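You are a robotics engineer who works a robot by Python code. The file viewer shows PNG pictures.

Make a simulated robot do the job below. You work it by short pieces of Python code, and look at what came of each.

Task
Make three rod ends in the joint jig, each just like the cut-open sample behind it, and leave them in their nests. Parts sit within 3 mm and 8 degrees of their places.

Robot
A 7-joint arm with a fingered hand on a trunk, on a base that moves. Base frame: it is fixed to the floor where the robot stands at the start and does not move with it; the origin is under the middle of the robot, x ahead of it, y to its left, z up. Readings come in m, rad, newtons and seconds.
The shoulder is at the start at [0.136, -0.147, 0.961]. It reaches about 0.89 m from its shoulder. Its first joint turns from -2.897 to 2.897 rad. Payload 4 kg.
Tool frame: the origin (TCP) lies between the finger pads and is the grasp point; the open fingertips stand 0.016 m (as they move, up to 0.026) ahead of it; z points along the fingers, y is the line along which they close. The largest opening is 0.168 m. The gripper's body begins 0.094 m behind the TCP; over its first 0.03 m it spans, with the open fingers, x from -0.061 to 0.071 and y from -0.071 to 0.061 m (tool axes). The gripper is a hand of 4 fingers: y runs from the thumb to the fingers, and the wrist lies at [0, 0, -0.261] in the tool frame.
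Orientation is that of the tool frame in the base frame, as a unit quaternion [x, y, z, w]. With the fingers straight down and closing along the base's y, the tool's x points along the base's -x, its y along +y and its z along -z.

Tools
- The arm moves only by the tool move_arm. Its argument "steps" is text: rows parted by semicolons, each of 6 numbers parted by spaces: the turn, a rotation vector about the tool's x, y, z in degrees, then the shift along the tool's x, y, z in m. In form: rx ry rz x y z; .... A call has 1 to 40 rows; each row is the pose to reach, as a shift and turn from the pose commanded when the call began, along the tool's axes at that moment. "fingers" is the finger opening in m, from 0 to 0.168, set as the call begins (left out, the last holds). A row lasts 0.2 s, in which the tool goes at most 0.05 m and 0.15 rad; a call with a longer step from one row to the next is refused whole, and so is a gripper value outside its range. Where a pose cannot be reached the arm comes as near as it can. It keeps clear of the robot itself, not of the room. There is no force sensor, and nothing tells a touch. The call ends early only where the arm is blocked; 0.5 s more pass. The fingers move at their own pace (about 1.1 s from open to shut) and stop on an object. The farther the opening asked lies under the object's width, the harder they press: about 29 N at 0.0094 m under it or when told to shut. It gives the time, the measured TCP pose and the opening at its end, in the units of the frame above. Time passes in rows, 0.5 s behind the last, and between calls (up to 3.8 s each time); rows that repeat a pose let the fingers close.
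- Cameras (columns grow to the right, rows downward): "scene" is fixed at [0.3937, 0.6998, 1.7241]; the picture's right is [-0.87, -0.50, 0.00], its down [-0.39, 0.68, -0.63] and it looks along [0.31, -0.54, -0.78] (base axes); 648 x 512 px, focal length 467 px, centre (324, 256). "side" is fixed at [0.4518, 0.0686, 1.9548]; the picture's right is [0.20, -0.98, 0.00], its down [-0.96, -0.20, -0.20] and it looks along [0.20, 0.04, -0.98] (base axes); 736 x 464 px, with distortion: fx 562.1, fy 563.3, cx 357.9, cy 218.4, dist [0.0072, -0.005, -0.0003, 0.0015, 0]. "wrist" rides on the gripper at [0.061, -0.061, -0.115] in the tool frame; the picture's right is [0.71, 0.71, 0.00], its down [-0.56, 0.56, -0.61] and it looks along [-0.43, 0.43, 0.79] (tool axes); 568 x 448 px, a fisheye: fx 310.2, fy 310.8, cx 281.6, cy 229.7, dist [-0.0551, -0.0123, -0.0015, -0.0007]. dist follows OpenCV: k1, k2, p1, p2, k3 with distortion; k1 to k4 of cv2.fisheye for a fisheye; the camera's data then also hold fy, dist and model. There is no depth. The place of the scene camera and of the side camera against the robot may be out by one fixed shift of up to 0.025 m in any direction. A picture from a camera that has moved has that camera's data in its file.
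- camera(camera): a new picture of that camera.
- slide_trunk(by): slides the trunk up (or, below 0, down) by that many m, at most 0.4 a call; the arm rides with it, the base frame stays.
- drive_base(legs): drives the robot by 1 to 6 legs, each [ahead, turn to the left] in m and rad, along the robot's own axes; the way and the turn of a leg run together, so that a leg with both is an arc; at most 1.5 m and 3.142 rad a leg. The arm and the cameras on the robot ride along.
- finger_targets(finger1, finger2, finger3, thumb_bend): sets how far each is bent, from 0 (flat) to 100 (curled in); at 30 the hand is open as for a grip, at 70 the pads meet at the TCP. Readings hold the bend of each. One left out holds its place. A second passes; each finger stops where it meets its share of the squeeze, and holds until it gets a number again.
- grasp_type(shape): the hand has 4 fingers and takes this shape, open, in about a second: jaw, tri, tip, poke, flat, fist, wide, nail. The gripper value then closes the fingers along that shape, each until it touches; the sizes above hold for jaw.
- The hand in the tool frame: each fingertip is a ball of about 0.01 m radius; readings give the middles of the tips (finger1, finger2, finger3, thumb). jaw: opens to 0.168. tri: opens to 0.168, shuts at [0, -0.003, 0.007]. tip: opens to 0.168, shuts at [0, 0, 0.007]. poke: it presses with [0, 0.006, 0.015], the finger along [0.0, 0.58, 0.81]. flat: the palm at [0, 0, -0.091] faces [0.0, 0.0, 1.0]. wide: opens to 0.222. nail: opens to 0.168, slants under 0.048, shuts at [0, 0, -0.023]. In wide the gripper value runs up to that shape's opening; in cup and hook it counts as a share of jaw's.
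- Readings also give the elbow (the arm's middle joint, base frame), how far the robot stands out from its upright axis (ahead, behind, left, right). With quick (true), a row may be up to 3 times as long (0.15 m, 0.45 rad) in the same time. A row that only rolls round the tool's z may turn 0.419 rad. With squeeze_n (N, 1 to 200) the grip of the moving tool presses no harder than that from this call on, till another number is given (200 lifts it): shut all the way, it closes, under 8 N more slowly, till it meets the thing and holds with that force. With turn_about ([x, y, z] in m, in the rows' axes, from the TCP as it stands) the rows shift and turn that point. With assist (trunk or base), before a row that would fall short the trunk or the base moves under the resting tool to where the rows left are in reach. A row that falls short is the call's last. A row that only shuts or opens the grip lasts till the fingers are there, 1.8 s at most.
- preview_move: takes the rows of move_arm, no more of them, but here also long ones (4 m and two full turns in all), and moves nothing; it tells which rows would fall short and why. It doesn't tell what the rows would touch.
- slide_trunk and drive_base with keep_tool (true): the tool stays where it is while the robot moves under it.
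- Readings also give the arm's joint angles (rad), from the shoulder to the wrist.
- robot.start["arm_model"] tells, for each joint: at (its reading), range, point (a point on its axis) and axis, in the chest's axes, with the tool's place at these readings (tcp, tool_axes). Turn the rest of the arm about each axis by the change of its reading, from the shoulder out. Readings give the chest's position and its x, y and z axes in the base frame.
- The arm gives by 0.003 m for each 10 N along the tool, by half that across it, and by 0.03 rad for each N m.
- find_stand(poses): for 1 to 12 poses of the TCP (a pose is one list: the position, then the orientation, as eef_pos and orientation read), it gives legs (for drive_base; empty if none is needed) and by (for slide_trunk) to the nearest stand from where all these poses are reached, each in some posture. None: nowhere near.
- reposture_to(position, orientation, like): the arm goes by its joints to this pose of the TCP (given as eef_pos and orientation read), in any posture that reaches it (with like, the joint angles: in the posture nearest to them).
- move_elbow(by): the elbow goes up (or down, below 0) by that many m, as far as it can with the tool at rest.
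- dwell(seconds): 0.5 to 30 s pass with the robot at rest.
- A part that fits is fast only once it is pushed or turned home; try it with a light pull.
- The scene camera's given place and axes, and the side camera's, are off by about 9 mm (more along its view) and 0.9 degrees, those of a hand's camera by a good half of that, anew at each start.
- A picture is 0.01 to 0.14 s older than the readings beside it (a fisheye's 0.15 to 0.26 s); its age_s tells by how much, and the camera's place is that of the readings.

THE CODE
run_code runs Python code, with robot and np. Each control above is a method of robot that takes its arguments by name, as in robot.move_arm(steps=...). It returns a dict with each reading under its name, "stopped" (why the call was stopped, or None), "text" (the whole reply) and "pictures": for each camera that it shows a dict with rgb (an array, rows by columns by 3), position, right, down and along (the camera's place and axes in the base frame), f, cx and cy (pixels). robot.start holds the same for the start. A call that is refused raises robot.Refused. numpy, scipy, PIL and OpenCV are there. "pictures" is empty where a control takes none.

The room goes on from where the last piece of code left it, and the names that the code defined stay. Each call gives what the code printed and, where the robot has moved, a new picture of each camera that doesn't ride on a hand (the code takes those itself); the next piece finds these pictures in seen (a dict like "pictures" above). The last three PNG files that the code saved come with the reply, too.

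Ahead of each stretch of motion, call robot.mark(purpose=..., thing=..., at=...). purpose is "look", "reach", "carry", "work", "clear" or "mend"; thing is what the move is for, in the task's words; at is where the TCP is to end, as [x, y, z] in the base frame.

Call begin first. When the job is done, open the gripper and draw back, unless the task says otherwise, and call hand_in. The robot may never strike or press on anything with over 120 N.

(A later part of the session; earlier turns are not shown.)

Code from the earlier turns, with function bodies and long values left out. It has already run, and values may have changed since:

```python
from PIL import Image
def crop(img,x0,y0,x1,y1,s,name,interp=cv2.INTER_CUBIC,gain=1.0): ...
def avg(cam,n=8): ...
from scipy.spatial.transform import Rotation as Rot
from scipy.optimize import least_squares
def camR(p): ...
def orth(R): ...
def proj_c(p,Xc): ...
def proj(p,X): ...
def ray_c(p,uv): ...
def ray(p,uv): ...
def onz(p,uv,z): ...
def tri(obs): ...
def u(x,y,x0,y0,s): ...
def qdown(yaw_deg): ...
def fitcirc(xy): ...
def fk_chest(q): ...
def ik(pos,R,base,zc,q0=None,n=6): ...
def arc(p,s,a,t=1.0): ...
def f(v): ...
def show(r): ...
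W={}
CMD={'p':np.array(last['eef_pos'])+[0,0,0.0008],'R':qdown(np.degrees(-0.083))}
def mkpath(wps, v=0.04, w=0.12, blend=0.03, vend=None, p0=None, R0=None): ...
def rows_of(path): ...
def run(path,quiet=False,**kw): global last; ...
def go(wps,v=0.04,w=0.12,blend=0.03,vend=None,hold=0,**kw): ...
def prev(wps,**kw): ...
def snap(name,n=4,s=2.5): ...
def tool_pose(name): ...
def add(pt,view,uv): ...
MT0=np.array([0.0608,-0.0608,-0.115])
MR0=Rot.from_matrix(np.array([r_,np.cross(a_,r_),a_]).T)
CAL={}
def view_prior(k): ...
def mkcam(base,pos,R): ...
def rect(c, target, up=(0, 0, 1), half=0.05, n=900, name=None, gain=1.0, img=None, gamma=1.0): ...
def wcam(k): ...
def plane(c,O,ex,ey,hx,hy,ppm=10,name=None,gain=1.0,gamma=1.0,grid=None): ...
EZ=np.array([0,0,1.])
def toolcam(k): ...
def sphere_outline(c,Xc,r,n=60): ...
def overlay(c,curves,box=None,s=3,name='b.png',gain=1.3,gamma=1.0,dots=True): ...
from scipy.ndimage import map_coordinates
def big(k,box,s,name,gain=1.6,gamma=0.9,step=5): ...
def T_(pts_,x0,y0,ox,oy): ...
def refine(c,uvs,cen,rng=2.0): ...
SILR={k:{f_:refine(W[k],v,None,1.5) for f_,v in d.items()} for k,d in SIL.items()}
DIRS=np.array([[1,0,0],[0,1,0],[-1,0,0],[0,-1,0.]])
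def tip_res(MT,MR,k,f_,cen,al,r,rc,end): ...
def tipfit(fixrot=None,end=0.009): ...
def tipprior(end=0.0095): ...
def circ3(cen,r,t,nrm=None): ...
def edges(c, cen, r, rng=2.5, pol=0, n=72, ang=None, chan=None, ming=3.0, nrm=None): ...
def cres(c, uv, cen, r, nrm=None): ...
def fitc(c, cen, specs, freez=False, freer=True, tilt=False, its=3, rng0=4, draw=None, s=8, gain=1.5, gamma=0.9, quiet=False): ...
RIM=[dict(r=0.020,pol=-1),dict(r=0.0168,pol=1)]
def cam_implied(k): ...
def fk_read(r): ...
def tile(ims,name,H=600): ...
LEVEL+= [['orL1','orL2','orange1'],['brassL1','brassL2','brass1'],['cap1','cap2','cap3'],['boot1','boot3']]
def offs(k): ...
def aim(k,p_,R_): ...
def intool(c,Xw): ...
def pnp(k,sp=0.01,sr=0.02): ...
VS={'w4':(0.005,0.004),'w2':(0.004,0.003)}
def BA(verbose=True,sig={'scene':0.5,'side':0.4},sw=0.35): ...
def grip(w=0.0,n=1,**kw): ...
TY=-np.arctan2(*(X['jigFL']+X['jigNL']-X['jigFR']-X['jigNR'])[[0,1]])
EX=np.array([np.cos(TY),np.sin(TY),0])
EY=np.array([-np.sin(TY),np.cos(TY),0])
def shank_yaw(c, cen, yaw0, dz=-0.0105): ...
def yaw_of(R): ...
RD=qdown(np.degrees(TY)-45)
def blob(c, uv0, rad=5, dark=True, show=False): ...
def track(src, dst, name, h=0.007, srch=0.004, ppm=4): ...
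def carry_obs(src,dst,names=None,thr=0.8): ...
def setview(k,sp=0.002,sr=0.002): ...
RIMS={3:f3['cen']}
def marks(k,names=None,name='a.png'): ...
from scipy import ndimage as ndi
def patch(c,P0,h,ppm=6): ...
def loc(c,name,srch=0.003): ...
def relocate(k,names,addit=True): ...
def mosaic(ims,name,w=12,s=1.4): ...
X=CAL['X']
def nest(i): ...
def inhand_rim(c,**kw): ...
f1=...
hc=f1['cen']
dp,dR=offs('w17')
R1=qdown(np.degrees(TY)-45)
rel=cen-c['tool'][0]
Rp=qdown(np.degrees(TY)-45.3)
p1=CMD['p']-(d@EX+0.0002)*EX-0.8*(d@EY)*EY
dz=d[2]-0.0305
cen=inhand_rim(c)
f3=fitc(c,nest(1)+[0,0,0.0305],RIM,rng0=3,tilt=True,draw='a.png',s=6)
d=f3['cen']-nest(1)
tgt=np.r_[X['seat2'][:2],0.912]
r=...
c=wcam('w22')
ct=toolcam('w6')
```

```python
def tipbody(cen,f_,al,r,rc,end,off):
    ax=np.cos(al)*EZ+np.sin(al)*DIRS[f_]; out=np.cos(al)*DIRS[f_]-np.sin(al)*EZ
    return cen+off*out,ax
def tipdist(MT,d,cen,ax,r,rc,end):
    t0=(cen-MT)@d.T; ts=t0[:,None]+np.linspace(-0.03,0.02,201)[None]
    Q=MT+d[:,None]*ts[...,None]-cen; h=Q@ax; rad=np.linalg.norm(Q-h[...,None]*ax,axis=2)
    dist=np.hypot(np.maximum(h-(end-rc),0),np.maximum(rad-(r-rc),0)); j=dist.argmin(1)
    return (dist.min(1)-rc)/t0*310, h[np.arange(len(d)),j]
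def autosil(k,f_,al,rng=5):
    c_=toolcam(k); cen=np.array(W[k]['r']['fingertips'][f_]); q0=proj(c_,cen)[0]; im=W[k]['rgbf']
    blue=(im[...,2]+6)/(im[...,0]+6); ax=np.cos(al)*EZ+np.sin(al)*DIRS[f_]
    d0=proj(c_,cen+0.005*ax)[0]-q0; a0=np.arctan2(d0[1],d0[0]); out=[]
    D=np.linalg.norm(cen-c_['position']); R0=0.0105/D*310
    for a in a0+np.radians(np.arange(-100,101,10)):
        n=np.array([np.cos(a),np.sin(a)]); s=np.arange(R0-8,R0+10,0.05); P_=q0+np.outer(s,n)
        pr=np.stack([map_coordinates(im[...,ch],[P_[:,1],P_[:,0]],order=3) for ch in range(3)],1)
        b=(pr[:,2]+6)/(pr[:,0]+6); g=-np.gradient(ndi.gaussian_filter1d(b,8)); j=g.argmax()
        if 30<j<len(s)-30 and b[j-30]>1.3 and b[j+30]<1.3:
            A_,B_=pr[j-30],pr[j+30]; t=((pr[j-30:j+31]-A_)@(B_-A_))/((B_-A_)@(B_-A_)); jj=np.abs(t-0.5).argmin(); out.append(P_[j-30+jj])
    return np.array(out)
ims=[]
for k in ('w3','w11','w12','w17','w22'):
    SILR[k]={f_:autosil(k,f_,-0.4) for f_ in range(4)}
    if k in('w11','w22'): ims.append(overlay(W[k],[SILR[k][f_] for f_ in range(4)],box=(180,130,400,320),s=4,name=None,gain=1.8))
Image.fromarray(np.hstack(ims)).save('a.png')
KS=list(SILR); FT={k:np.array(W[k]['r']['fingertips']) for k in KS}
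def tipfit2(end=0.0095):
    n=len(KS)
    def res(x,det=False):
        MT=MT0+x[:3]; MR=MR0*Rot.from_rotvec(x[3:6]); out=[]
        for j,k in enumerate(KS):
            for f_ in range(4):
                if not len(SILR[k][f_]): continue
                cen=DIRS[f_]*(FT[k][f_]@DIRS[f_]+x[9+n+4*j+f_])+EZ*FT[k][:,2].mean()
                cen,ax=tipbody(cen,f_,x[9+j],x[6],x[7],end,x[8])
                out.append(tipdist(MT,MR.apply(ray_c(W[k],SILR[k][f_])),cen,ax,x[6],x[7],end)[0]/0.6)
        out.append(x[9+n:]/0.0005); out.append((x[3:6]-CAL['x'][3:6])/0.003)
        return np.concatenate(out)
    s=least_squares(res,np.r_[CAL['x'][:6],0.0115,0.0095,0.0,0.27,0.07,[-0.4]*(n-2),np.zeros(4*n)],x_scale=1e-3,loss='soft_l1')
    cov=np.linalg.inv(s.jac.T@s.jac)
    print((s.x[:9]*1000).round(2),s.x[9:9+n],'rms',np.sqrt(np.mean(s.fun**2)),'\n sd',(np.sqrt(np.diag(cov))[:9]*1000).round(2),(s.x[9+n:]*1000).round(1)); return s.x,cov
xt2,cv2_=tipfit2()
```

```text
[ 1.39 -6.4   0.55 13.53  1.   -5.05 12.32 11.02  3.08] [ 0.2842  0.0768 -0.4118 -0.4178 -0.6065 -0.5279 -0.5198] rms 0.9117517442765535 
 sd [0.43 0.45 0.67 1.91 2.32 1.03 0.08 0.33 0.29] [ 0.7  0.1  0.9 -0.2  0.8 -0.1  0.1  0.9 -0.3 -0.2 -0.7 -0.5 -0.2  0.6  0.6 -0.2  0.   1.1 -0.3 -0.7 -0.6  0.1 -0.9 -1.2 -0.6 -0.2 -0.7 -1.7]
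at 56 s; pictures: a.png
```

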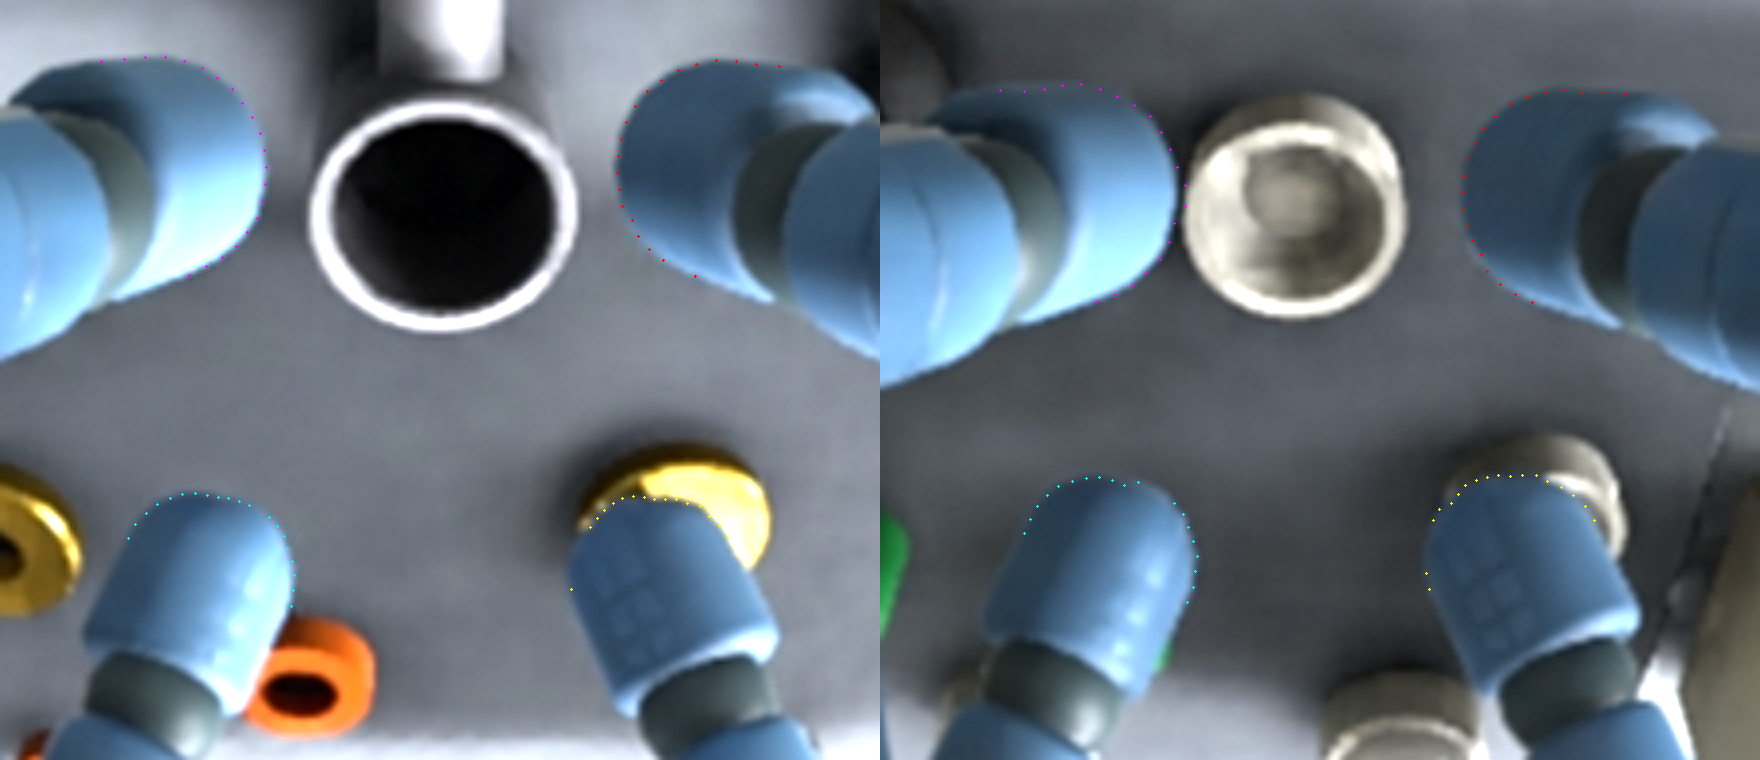

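```python
cov=cv2_[:6,:6]+np.diag([0.0003**2]*2+[0.0007**2]+[0.002**2]*3); TP=(xt2[:6],np.linalg.cholesky(np.linalg.inv(cov)).T)
c=wcam('w22')
SEAT=[dict(r=0.016,pol=-1,ang=[(-85,85)]),dict(r=0.013,pol=1,ang=[(100,260)])]
fs=fitc(c,onz(c,u(709,462,0,0,2.5),X['seat2'][2])[0],SEAT,rng0=2,draw='',s=10,gain=1.0); add('seat2','w22',proj(c,fs['cen'])[0])
BOOT=[dict(r=0.0098,pol=-1),dict(r=0.007,pol=1)]
fb=fitc(c,onz(c,u(779,119,0,0,2.5),X['boot1'][2])[0],[dict(r=0.007,pol=1)],rng0=3,draw='',s=10,gain=2.5); add('boot1','w22',proj(c,fb['cen'])[0])
fr=fitc(c,onz(c,u(1376,340,0,0,2.5),RIMS[3][2])[0],RIM,rng0=3,draw='',s=10); add('rim3','w22',proj(c,fr['cen'])[0])
fbr=fitc(c,onz(c,u(189,97,0,0,2.5),X['brass1'][2])[0],[dict(r=0.008,pol=1,chan=(.5,.5,-0.5))],rng0=3,draw='',s=10); add('brass1','w22',proj(c,fbr['cen'])[0])
tile([fs['im'],fb['im'],fr['im'],fbr['im']],'a.png',450)
for k,xy in {'peg1':(834,262),'peg2':(443,268),'jigFR':(1202,364),'stud1':(787,953)}.items(): add(k,'w22',u(*xy,0,0,2.5))
VS['w22']=(0.002,0.002); VS['w18']=(0.004,0.002)
LEVEL.append(['rim1','rim2','rim3'])
# rims seen from the neighbouring nests
for k,i,ang in (('w13',3,[(-170,0)]),('w14',3,[(-170,0)]),('w16',3,[(-170,0)]),('w19',2,[(-170,0)]),('w21',2,[(-170,0)])):
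    c_=wcam(k); f_=fitc(c_,RIMS[i],[dict(r=0.0193,pol=-1,ang=ang),dict(r=0.0168,pol=1,ang=ang)],rng0=3,freer=False); add('rim%d'%i,k,proj(c_,f_['cen'])[0])
CAL['X']['rim1']=RIMS[1]
sh=np.r_[-0.0033*EX[:2],0.004]
for k in CAL['X']: CAL['X'][k]=CAL['X'][k]+sh
CAL['x'][:6]=xt2[:6]; CAL['x'][6:9]+=sh
import time; t0=time.time(); BA(); print(time.time()-t0)
C=CAL['C']; X=CAL['X']
```

```text
centre [ 0.7062 -0.1768  0.8641] r mm [16.14 13.42] tilt deg [-0.  0.] n 59 inl 54 med 0.11
centre [ 0.6264 -0.1558  0.8719] r mm [8.03] tilt deg [ 0. -0.] n 72 inl 71 med 0.10
centre [ 0.6602 -0.0004  0.8902] r mm [19.16 16.6 ] tilt deg [ 0. -0.] n 143 inl 123 med 0.19
centre [ 0.5849 -0.29    0.863 ] r mm [8.16] tilt deg [-0. -0.] n 61 inl 57 med 0.20
centre [0.6604 0.0019 0.8902] r mm [19.3 16.8] tilt deg [ 0. -0.] n 66 inl 41 med 0.32
centre [0.6605 0.0022 0.8902] r mm [19.3 16.8] tilt deg [ 0. -0.] n 63 inl 38 med 0.38
centre [0.6603 0.0021 0.8902] r mm [19.3 16.8] tilt deg [0. 0.] n 43 inl 34 med 0.19
centre [0.6719 0.1107 0.8907] r mm [19.3 16.8] tilt deg [ 0. -0.] n 58 inl 34 med 0.32
centre [0.6715 0.1102 0.8907] r mm [19.3 16.8] tilt deg [0. 0.] n 43 inl 38 med 0.18
mount [ 1.4 -6.4  1.   9.5  1.6 -4.8] sd [0.5 0.5 0.9 1.3 1.1 1.1]
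w0 11 rms 0.50 max 1.24 seat2 [-0.5  0.7  1.1 -0.  -0.2  0.3]
w1 20 rms 0.37 max 0.75 pin3R [ 0.1 -0.6  0.1 -0.6 -0.1 -0.2]
w10 5 rms 0.29 max 0.54 rim3 [ 0.4  0.6 -1.1 -0.7  0.1  1.5]
w11 6 rms 0.10 max 0.18 jigNL [ 1.2 -0.4 -0.5  0.7 -0.4 -0.7]
w12 1 rms 0.03 max 0.03 jigFL [-0.4 -0.7  0.9 -0.2  0.  -0.1]
w13 5 rms 0.17 max 0.25 pin1L [-1.  -0.1  0.5 -0.6  0.   3.1]
w14 5 rms 0.24 max 0.29 jigNL [ 0.6  0.1 -0.1 -0.  -0.4 -1.4]
w15 4 rms 0.22 max 0.36 pin1L [ 0.6  1.  -0.8  0.1  0.  -0.6]
w16 6 rms 0.28 max 0.43 pin1L [ 0.1  0.8 -0.4  0.9 -0.4 -0.6]
w17 5 rms 0.15 max 0.24 boot3 [-1.2  0.6  0.4 -0.9  1.   0.5]
w19 7 rms 0.23 max 0.46 pin1L [ 0.3 -0.1 -0.3  0.2 -0.4  0. ]
w2 12 rms 0.29 max 0.58 pin2L [ 2.  -0.3  0.8  2.4  2.4  4.4]
w20 4 rms 0.20 max 0.29 jigFL [-0.2 -0.8  0.3  1.4 -0.9 -1.2]
w21 5 rms 0.23 max 0.33 pin3L [-0.6 -0.  -0.3  0.9 -0.3 -1.8]
w22 8 rms 0.21 max 0.30 seat2 [ 1.1  0.1 -0.6 -1.   0.7 -0.3]
w3 10 rms 0.28 max 0.53 pin1L [ 0.4 -0.3 -0.1  0.5 -0.4 -0.4]
w4 5 rms 0.12 max 0.16 orL1 [ 0.1  0.5  3.6 -2.3 -0.1  0.2]
w5 5 rms 0.23 max 0.36 jigFL [-0.1  0.1  0.7  0.1  0.   0.7]
w6 6 rms 0.17 max 0.29 LtNL [-0.6 -0.4 -1.1  0.5  0.8 -0.4]
w7 10 rms 0.26 max 0.46 stud3 [-0.1  0.1 -0.2 -1.7 -2.4 -0.1]
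w8 4 rms 0.14 max 0.19 jigNR [ 0.3 -0.3 -0.9 -0.2  0.1 -0.2]
w9 4 rms 0.11 max 0.13 jigFR [ 1.1 -0.1 -0.8 -0.4  0.   0.8]
scene 44 rms 0.44 max 1.15 peg4 
side 46 rms 0.35 max 0.97 jigFR 
jigNL [0.5842 0.2721 0.8657] [0.7 0.6 1. ]
jigFL [0.7141 0.2576 0.8657] [0.7 0.6 1. ]
jigFR [ 0.6809 -0.0465  0.8657] [0.7 0.6 1. ]
jigNR [ 0.5512 -0.0318  0.8659] [0.7 0.6 1. ]
RtNL [ 0.5369 -0.0865  0.8583] [0.7 0.7 1.1]
RtNR [ 0.5096 -0.3468  0.8583] [1.2 1.3 1.1]
RtFR [ 0.8584 -0.3826  0.8583] [1.3 1.2 1.1]
LtFR [0.9308 0.2903 0.8583] [1.1 0.8 1.1]
LtFL [0.9589 0.55   0.8583] [1.4 1.1 1.1]
LtNL [0.6101 0.588  0.8582] [0.9 1.1 1.1]
LtNR [0.582  0.3287 0.8583] [0.8 0.7 1.1]
h1 [0.7353 0.5282 0.8855] [0.9 0.9 1.1]
h2 [0.726  0.4445 0.8855] [0.9 0.8 1.1]
h3 [0.7173 0.3594 0.8854] [0.9 0.9 1.1]
mastercap [0.835  0.1418 1.0205] [0.8 0.8 1.1]
blockL [0.8232 0.2703 0.942 ] [0.9 0.9 1.2]
blockR [ 0.7849 -0.0829  0.942 ] [0.9 0.8 1.2]
cap1 [ 0.5621 -0.1232  0.8772] [0.7 0.7 1.1]
orange1 [ 0.586  -0.2237  0.867 ] [0.9 0.8 1.2]
stud3 [ 0.8181 -0.3319  0.9275] [1.  1.1 1.2]
stud2 [ 0.8269 -0.2484  0.9276] [1.  1.  1.2]
stud1 [ 0.8351 -0.1647  0.9275] [1.  0.8 1.2]
RtFL [ 0.887  -0.1246  0.8583] [1.1 0.9 1.1]
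peg1 [ 0.657  -0.1457  0.866 ] [0.8 0.7 1.4]
peg2 [ 0.648  -0.2298  0.8651] [0.8 0.8 1.3]
peg4 [ 0.5731 -0.1367  0.8609] [0.8 0.8 1.3]
boot1 [ 0.6241 -0.1556  0.8752] [0.7 0.7 1.1]
boot2 [ 0.6776 -0.2431  0.8752] [0.9 0.9 1.1]
seat2 [ 0.7034 -0.1765  0.8678] [0.9 0.8 1.4]
seat1 [ 0.7712 -0.1389  0.8678] [0.9 0.8 1.4]
seat3 [ 0.7374 -0.331   0.8678] [1.  1.2 1.4]
pin3R [ 0.6389 -0.0155  0.8668] [0.7 0.6 1. ]
pin3L [0.6431 0.0185 0.867 ] [0.7 0.6 1. ]
pin2R [0.651  0.0937 0.867 ] [0.7 0.6 1. ]
pin2L [0.6547 0.1277 0.8669] [0.7 0.6 1. ]
pin1R [0.6629 0.2033 0.867 ] [0.7 0.6 1. ]
pin1L [0.6666 0.2373 0.8669] [0.7 0.6 1. ]
cuttop [0.8142 0.0427 1.0225] [0.9 0.7 1.1]
orL2 [0.8914 0.3341 0.867 ] [1.1 0.7 1.2]
brassL2 [0.805  0.3418 0.8659] [1.  0.7 1.2]
orL1 [0.8529 0.4014 0.8669] [1.1 0.8 1.2]
brassL1 [0.8141 0.4846 0.8659] [1.1 1.  1.2]
boot3 [0.9091 0.5104 0.8752] [1.3 1.  1.1]
brass1 [ 0.5827 -0.2901  0.8659] [0.9 1.1 1.2]
cap2 [ 0.781  -0.2167  0.8772] [1.1 1.1 1.1]
cap3 [ 0.7712 -0.2706  0.8771] [1.1 1.2 1.1]
rim3 [ 0.6582 -0.      0.8927] [0.7 0.6 1. ]
rim2 [0.6697 0.1086 0.8928] [0.7 0.6 1. ]
8.15227746963501
at 56 s; pictures: a.png
```

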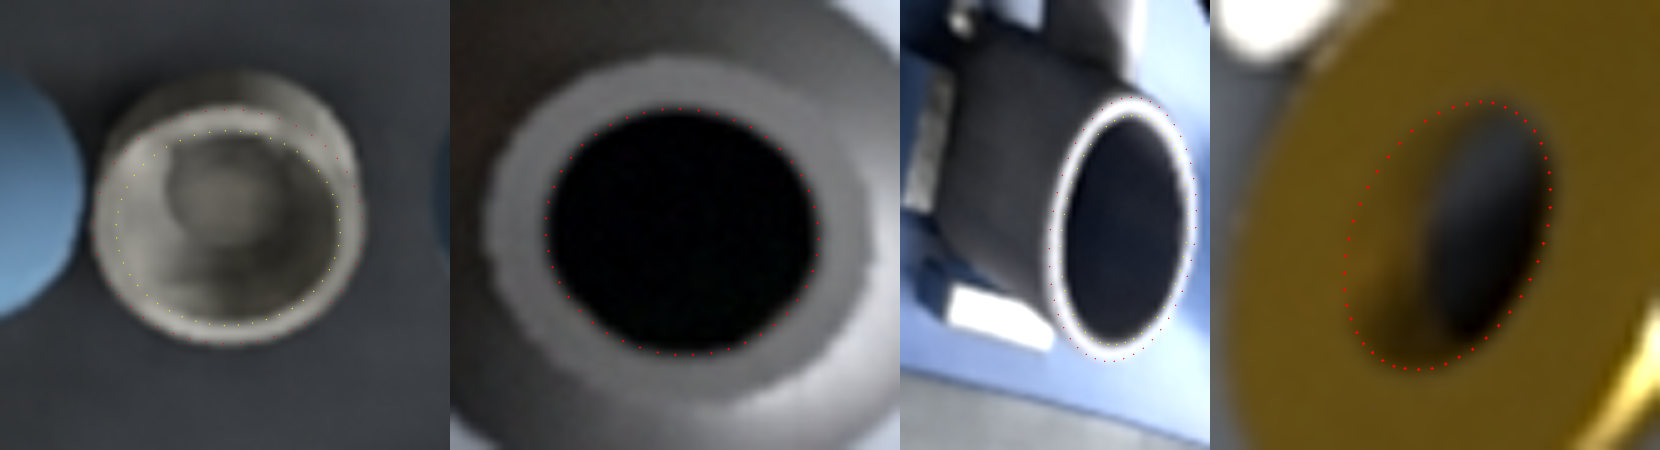

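```python
ZT=0.8555; ZJ=0.863; ZR=0.893
c=C['w22']
SEAT=[dict(r=0.0161,pol=-1,ang=[(-88,88)]),dict(r=0.0134,pol=1,ang=[(110,250)]),dict(r=0.016,pol=-1,dz=-0.0108,ang=[(130,230)])]
fs=fitc(c,X['seat2'],SEAT,rng0=2)
hc=fs['cen']; dp,dR=offs('w22'); print(dp)
RD=qdown(np.degrees(TY)-45)
p1=np.r_[hc[:2],0.8735]-dp*np.array([0.5,0.5,0.0])
r=go([(p1+[0,0,0.02],RD),(p1,RD)],v=0.016,vend=0.004,blend=0.01,fingers=0.048,hold=2)
p=snap('w23'); c=wcam('w23')
f2=fitc(c,hc,SEAT,rng0=3,draw='a.png',s=8,gain=1.0); print('rel',f2['cen']-c['tool'][0],f2['cen']-hc,r['fingertips'])
marks('w23',names=[n for n in X if n[:3] in('peg','Rt','RtN','RtF','sea','cap','boo','stu','jig','ora','bra','rim')],name='w.png')
```

```text
centre [ 0.7035 -0.1765  0.8678] r mm [16.08 13.31 16.3 ] tilt deg [-0.  0.] n 75 inl 70 med 0.15
[ 0.001   0.001  -0.0004]
t 57.3 stopped None cmd [ 0.703  -0.177   0.8735] err mm [-0.  -1.6  0.6] rot mrad [-3. -1.  6.] grip 0.0482 q [1.25, -0.895, 0.422, 1.951, 0.003, 0.766, -1.121] zc 1.0914
NOTE ["joints allow a turn about the tool's z of: [4.363, -1.92]"]
centre [ 0.7033 -0.1778  0.8678] r mm [16.32 13.52 16.64] tilt deg [ 0. -0.] n 75 inl 73 med 0.10
rel [-0.0007  0.0002 -0.0063] [-0.0002 -0.0013  0.    ] [[0.0326, 0.0008, 0.0069], [-0.0003, 0.0336, 0.0058], [-0.0334, -0.0007, 0.007], [0.0006, -0.035, 0.0064]]
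at 57 s; pictures: scene, side, a.png, w.png
```

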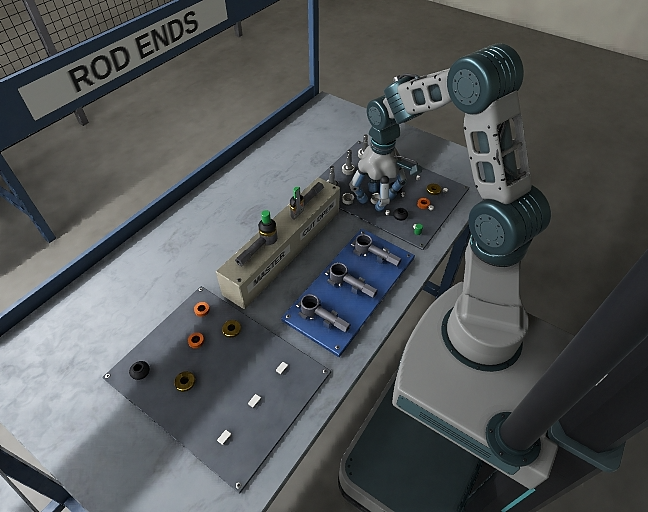

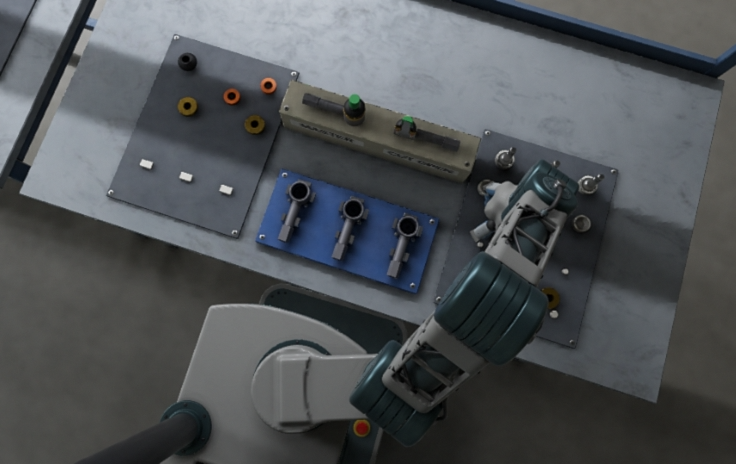

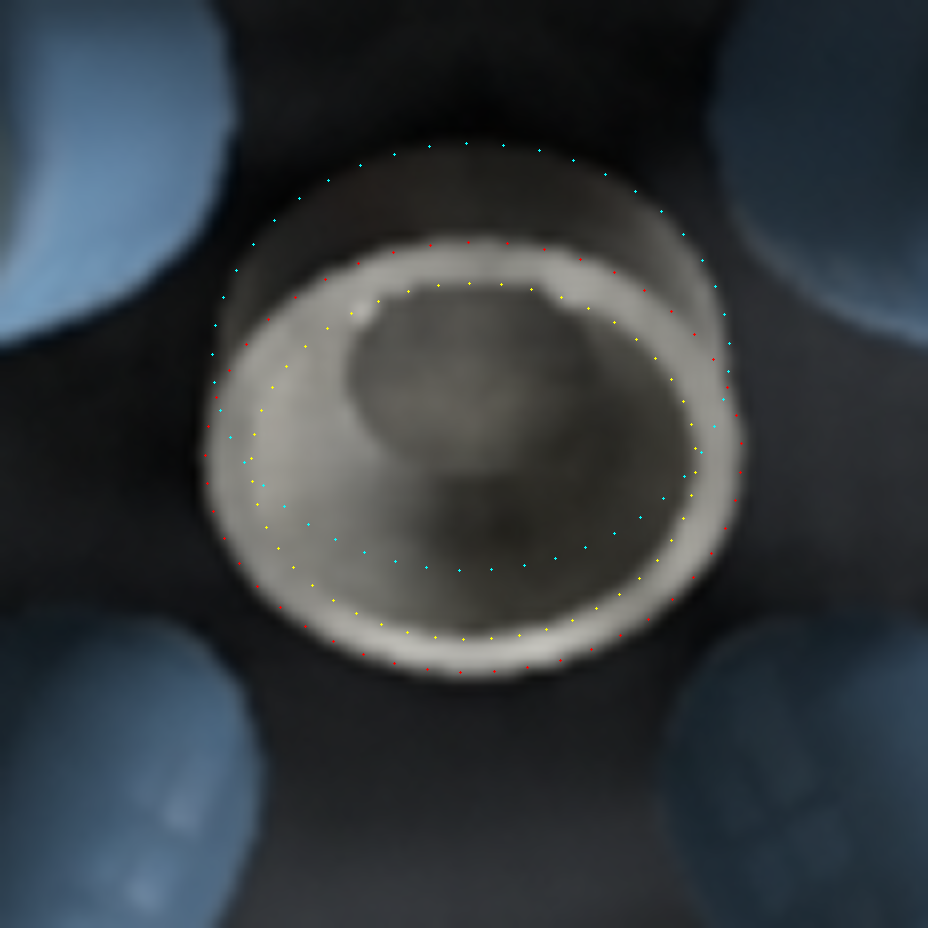

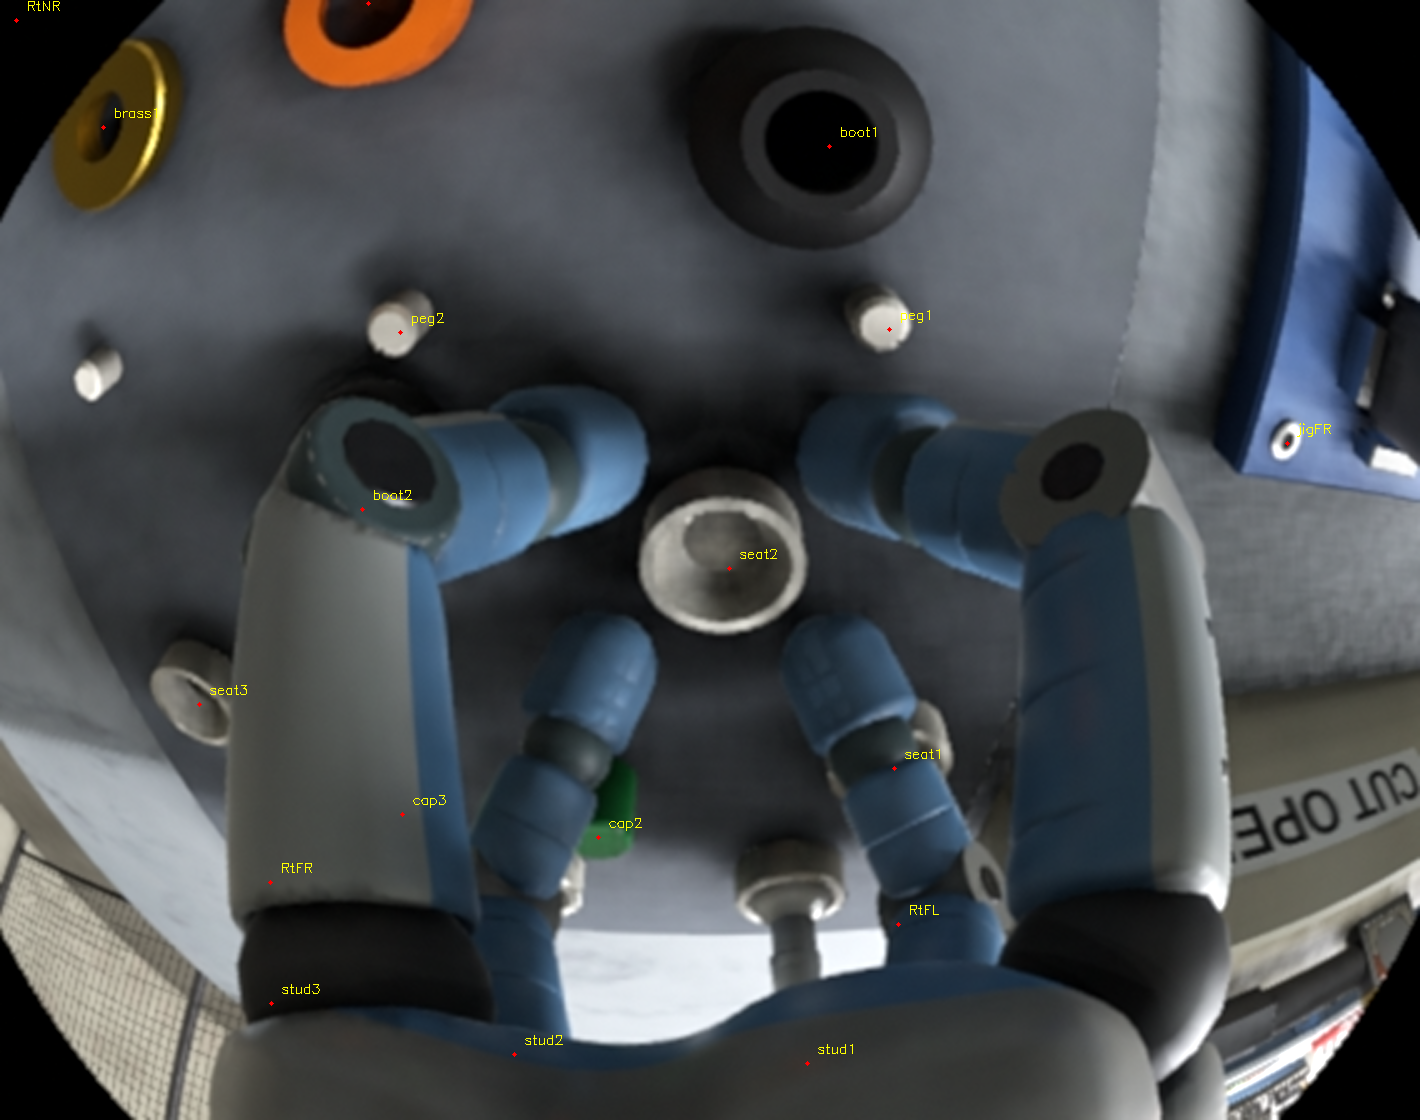

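```python
fb=fitc(c,X['boot1'],[dict(r=0.008,pol=1)],rng0=5); add('boot1','w23',proj(c,fb['cen'])[0])
fbr=fitc(c,onz(c,u(100,127,0,0,2.5),X['brass1'][2])[0],[dict(r=0.008,pol=1,chan=(.5,.5,-0.5))],rng0=3)
add('seat2','w22',proj(C['w22'],fs['cen'])[0]); add('seat2','w23',proj(c,f2['cen'])[0])
for k,xy in {'peg1':(883,326),'peg2':(393,332),'jigFR':(1286,440),'brass1':(99,127),'cap2':(606,841)}.items(): add(k,'w23',u(*xy,0,0,2.5))
add('peg3','w23',u(91,382,0,0,2.5)); add('peg3','w22',u(167,315,0,0,2.5)); add('peg3','side',u(725,807,420,110,5)); LEVEL.append(['peg1','peg2','peg3'])
VS['w23']=(0.002,0.002)
def BAq(verbose=False):
    import io,contextlib
    b=io.StringIO()
    with contextlib.redirect_stdout(b): BA(verbose)
    L=b.getvalue().split('\n'); lastv=list(W)[-3:]
    print('\n'.join(l for l in L if l and (l.startswith('mount') or l.split()[0] in lastv or 'rms' not in l)))
    globals().update(C=CAL['C'],X=CAL['X'])
BAq(('seat','peg','rim'))
for k in ('w22','w23'): f2=fitc(C[k],X['seat2'],SEAT,rng0=2)
print('rel',f2['cen']-C['w23']['tool'][0])
r=grip(0.0,squeeze_n=10)
p=snap('w24'); c=wcam('w24')
f2=fitc(c,c['tool'][0]+f2['cen']-C['w23']['tool'][0],SEAT[:2],rng0=3,tilt=True,draw='a.png',s=8,gain=1.3); print('rel',f2['cen']-c['tool'][0])
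```

```text
centre [ 0.6233 -0.1568  0.8752] r mm [8.18] tilt deg [ 0. -0.] n 72 inl 70 med 0.08
centre [ 0.5815 -0.292   0.8659] r mm [8.28] tilt deg [-0. -0.] n 50 inl 45 med 0.15
mount [ 1.3 -6.3  0.9 10.1  1.5 -4.6] sd [0.5 0.5 0.9 1.3 1.1 1.1]
w21 5 rms 0.23 max 0.33 pin3L [-0.6 -0.1 -0.2  0.9 -0.3 -1.8]
w22 9 rms 0.18 max 0.31 stud1 [ 1.  -0.2 -0.6 -1.3  0.3 -0.6]
w23 8 rms 0.17 max 0.30 seat2 [ 0.6  0.9 -0.5  0.7  0.9 -1.2]
peg1 [ 0.6571 -0.1458  0.8653] [0.7 0.7 1.2]
peg2 [ 0.6479 -0.2299  0.8653] [0.8 0.8 1.2]
peg4 [ 0.573  -0.1368  0.8609] [0.8 0.7 1.3]
seat2 [ 0.7032 -0.1768  0.868 ] [0.9 0.7 1.3]
seat1 [ 0.771 -0.139  0.868] [0.9 0.8 1.3]
seat3 [ 0.7373 -0.331   0.868 ] [1.  1.1 1.3]
rim3 [ 0.6581 -0.0002  0.8926] [0.7 0.6 1. ]
rim2 [0.6697 0.1085 0.8928] [0.7 0.6 1. ]
peg3 [ 0.6389 -0.3131  0.8653] [0.9 1.  1.2]
centre [ 0.7032 -0.1767  0.868 ] r mm [16.06 13.29 16.27] tilt deg [-0.  0.] n 75 inl 70 med 0.15
centre [ 0.7033 -0.1769  0.868 ] r mm [16.21 13.42 16.5 ] tilt deg [ 0. -0.] n 75 inl 72 med 0.10
rel [-0.0013  0.0003 -0.0056]
t 58.7 stopped None cmd [ 0.703  -0.177   0.8735] err mm [-0.  -1.7  0.4] rot mrad [-4. -3.  6.] grip 0.0282 q [1.25, -0.895, 0.422, 1.951, 0.003, 0.764, -1.122] zc 1.0913
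NOTE ["joints allow a turn about the tool's z of: [4.363, -1.92]"]
tips [[0.0233, -0.0003, 0.0058], [0.0, 0.0244, 0.0055], [-0.0231, -0.0004, 0.0072], [-0.0009, -0.0213, 0.0057]] [64.0, 63.0, 64.0, 64.0]
centre [ 0.7043 -0.1772  0.8684] r mm [16.13 12.45] tilt deg [-2.6 -1.6] n 57 inl 48 med 0.16
rel [ 0.0003  0.001  -0.0056]
at 59 s; pictures: scene, side, w.png, a.png
```

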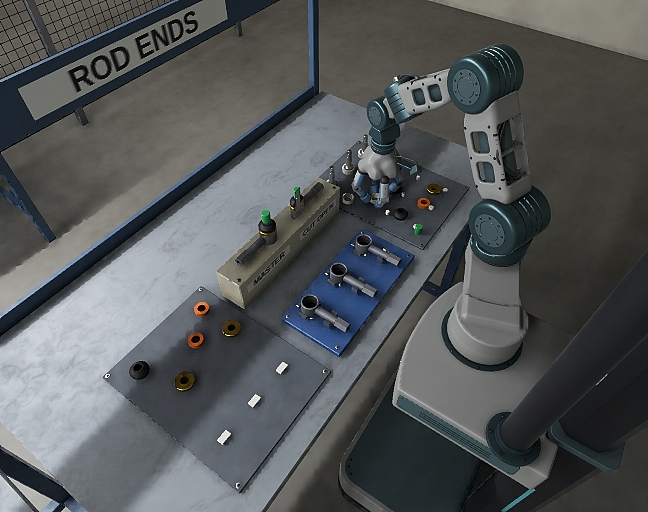

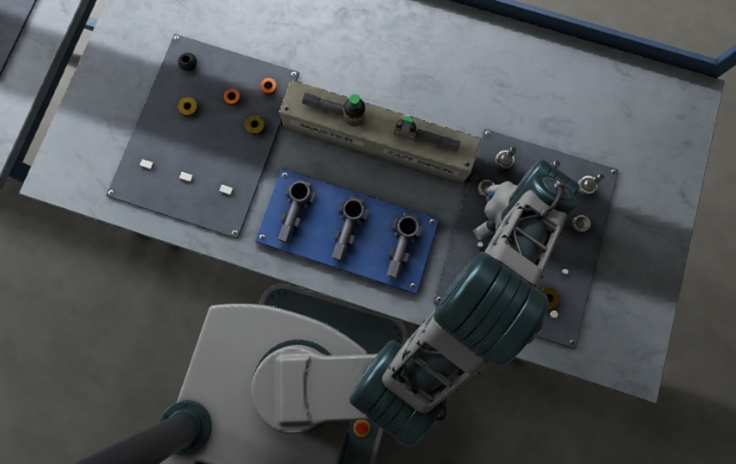

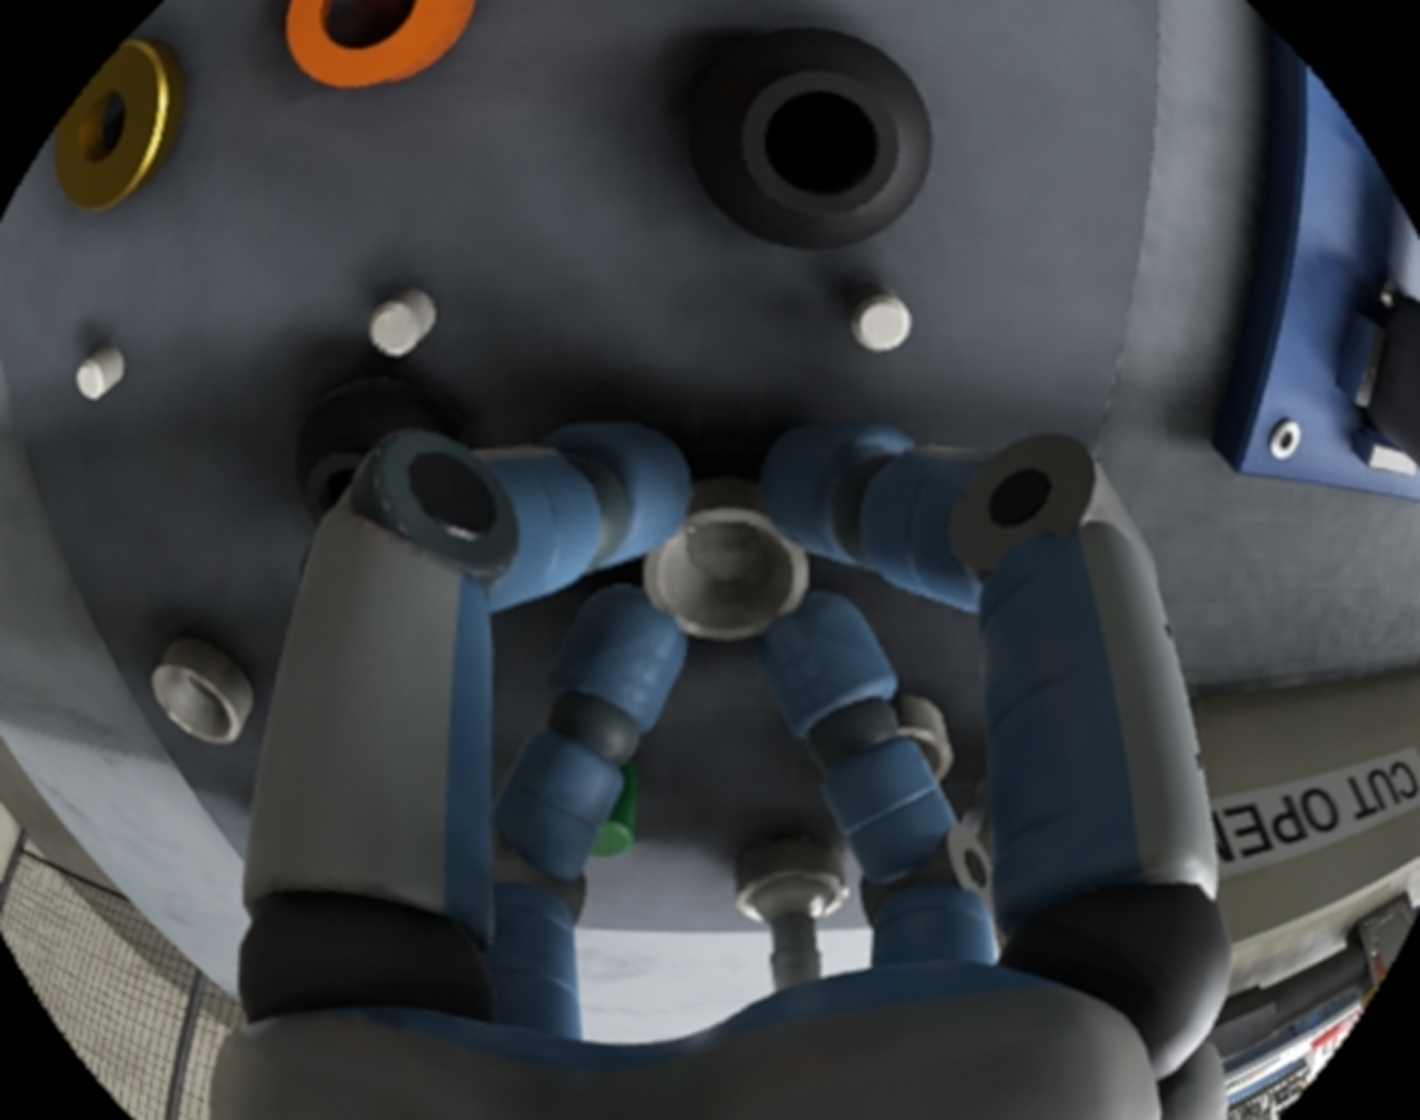

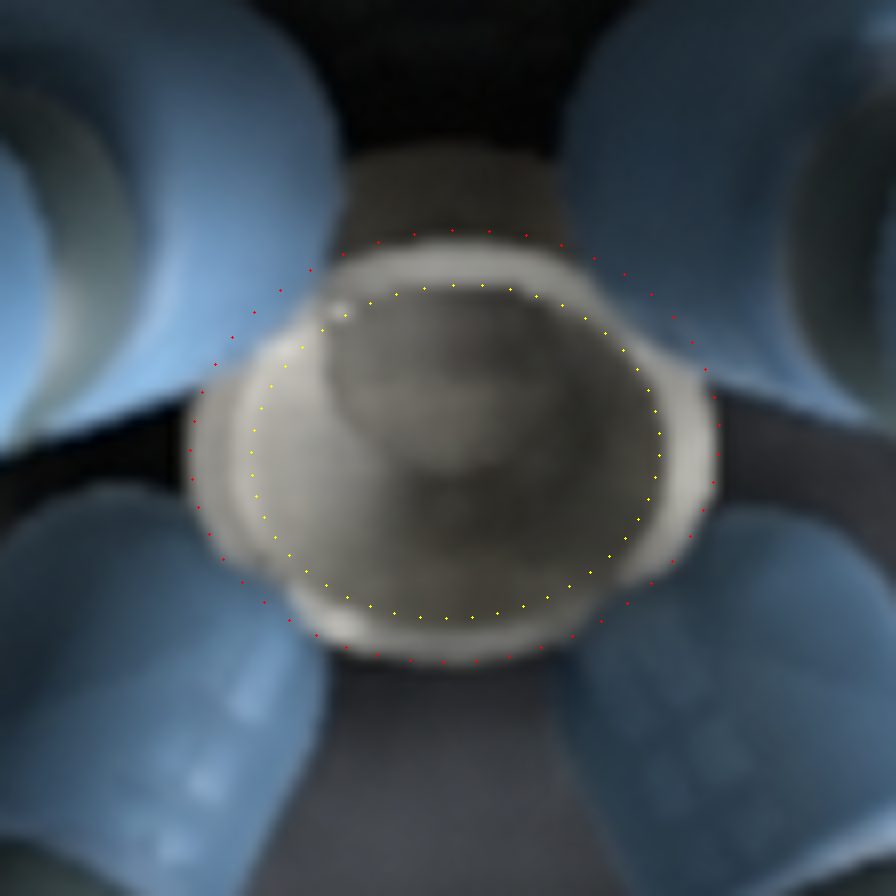

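```python
def arcs(c,half=16,which=(0,90,180,270)):
    y=np.degrees(yaw_of(c['tool'][1]))+45
    return [(y+a-half,y+a+half) for a in which]
def seat_in_hand(c,zt=0.0056,draw=None):
    g=c['tool'][0]+c['tool'][1].apply([0,0,zt])
    sp=[dict(r=0.01621,pol=-1,ang=arcs(c,17)),dict(r=0.01342,pol=1,ang=arcs(c,20,(180,)))]
    f=fitc(c,g,sp,rng0=5,its=4,draw=draw,s=8,gain=1.3); print('seat in tool',(intool(c,f['cen'])*1000).round(2)); return f
f=seat_in_hand(c)
RIMS={3:X['rim3'].copy(),2:X['rim2'].copy()}
RIMS[1]=fitc(C['w21'],np.array([0.682,0.217,0.8928]),RIM,rng0=4)['cen']; CAL['X']['rim1']=RIMS[1].copy()
for i,k in ((2,'w16'),(3,'w10')): RIMS[i]=fitc(C[k],np.r_[RIMS[i][:2],0.8928],RIM,rng0=3)['cen']
rel=f['cen']-c['tool'][0]
tgt=RIMS[1]+[0,0,0.0125+0.006]-rel
robot.mark(purpose='carry',thing='first lower seat',at=[float(x) for x in RIMS[1]+[0,0,0.016]])
r=go([(np.r_[CMD['p'][:2],0.925],None),(np.array([0.665,-0.03,0.94]),RD),(tgt+[0,-0.005,0.022],RD),(tgt,RD)],blend=0.025,vend=0.005,hold=3); print(r['fingertips'])
p=snap('w25'); c=wcam('w25'); f=seat_in_hand(c,draw='a.png'); marks('w25',names=[n for n in X if n[:3] in('pin','jig','rim','LtN','bra')],name='w.png')
```

```text
centre [ 0.7048 -0.1775  0.8683] r mm [16.13 13.32] tilt deg [-0. -0.] n 36 inl 36 med 0.10
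seat in tool [-0.01  1.11  5.6 ]
centre [0.6833 0.2175 0.8928] r mm [19.57 17.14] tilt deg [-0.  0.] n 124 inl 101 med 0.20
centre [0.6697 0.1086 0.8928] r mm [19.36 17.13] tilt deg [-0.  0.] n 123 inl 106 med 0.17
centre [ 0.6582 -0.0004  0.8928] r mm [19.43 17.02] tilt deg [-0.  0.] n 127 inl 104 med 0.19
t 62.8 stopped None cmd [0.6825 0.2168 0.9169] err mm [-0.8  0.2  1.5] rot mrad [1. 2. 4.] grip 0.028 q [0.667, -1.45, 0.103, 2.222, 0.0, 0.819, 0.021] zc 1.0889
NOTE ["joints allow a turn about the tool's z of: [2.967, -2.967]"]
[[0.0222, 0.0004, 0.0063], [0.0, 0.0244, 0.0055], [-0.0223, 0.0002, 0.0066], [-0.0009, -0.0213, 0.0057]]
centre [0.6836 0.2171 0.9121] r mm [16.2  13.56] tilt deg [0. 0.] n 36 inl 33 med 0.16
seat in tool [-0.84  1.98  5.6 ]
at 63 s; pictures: scene, side, a.png, w.png
```

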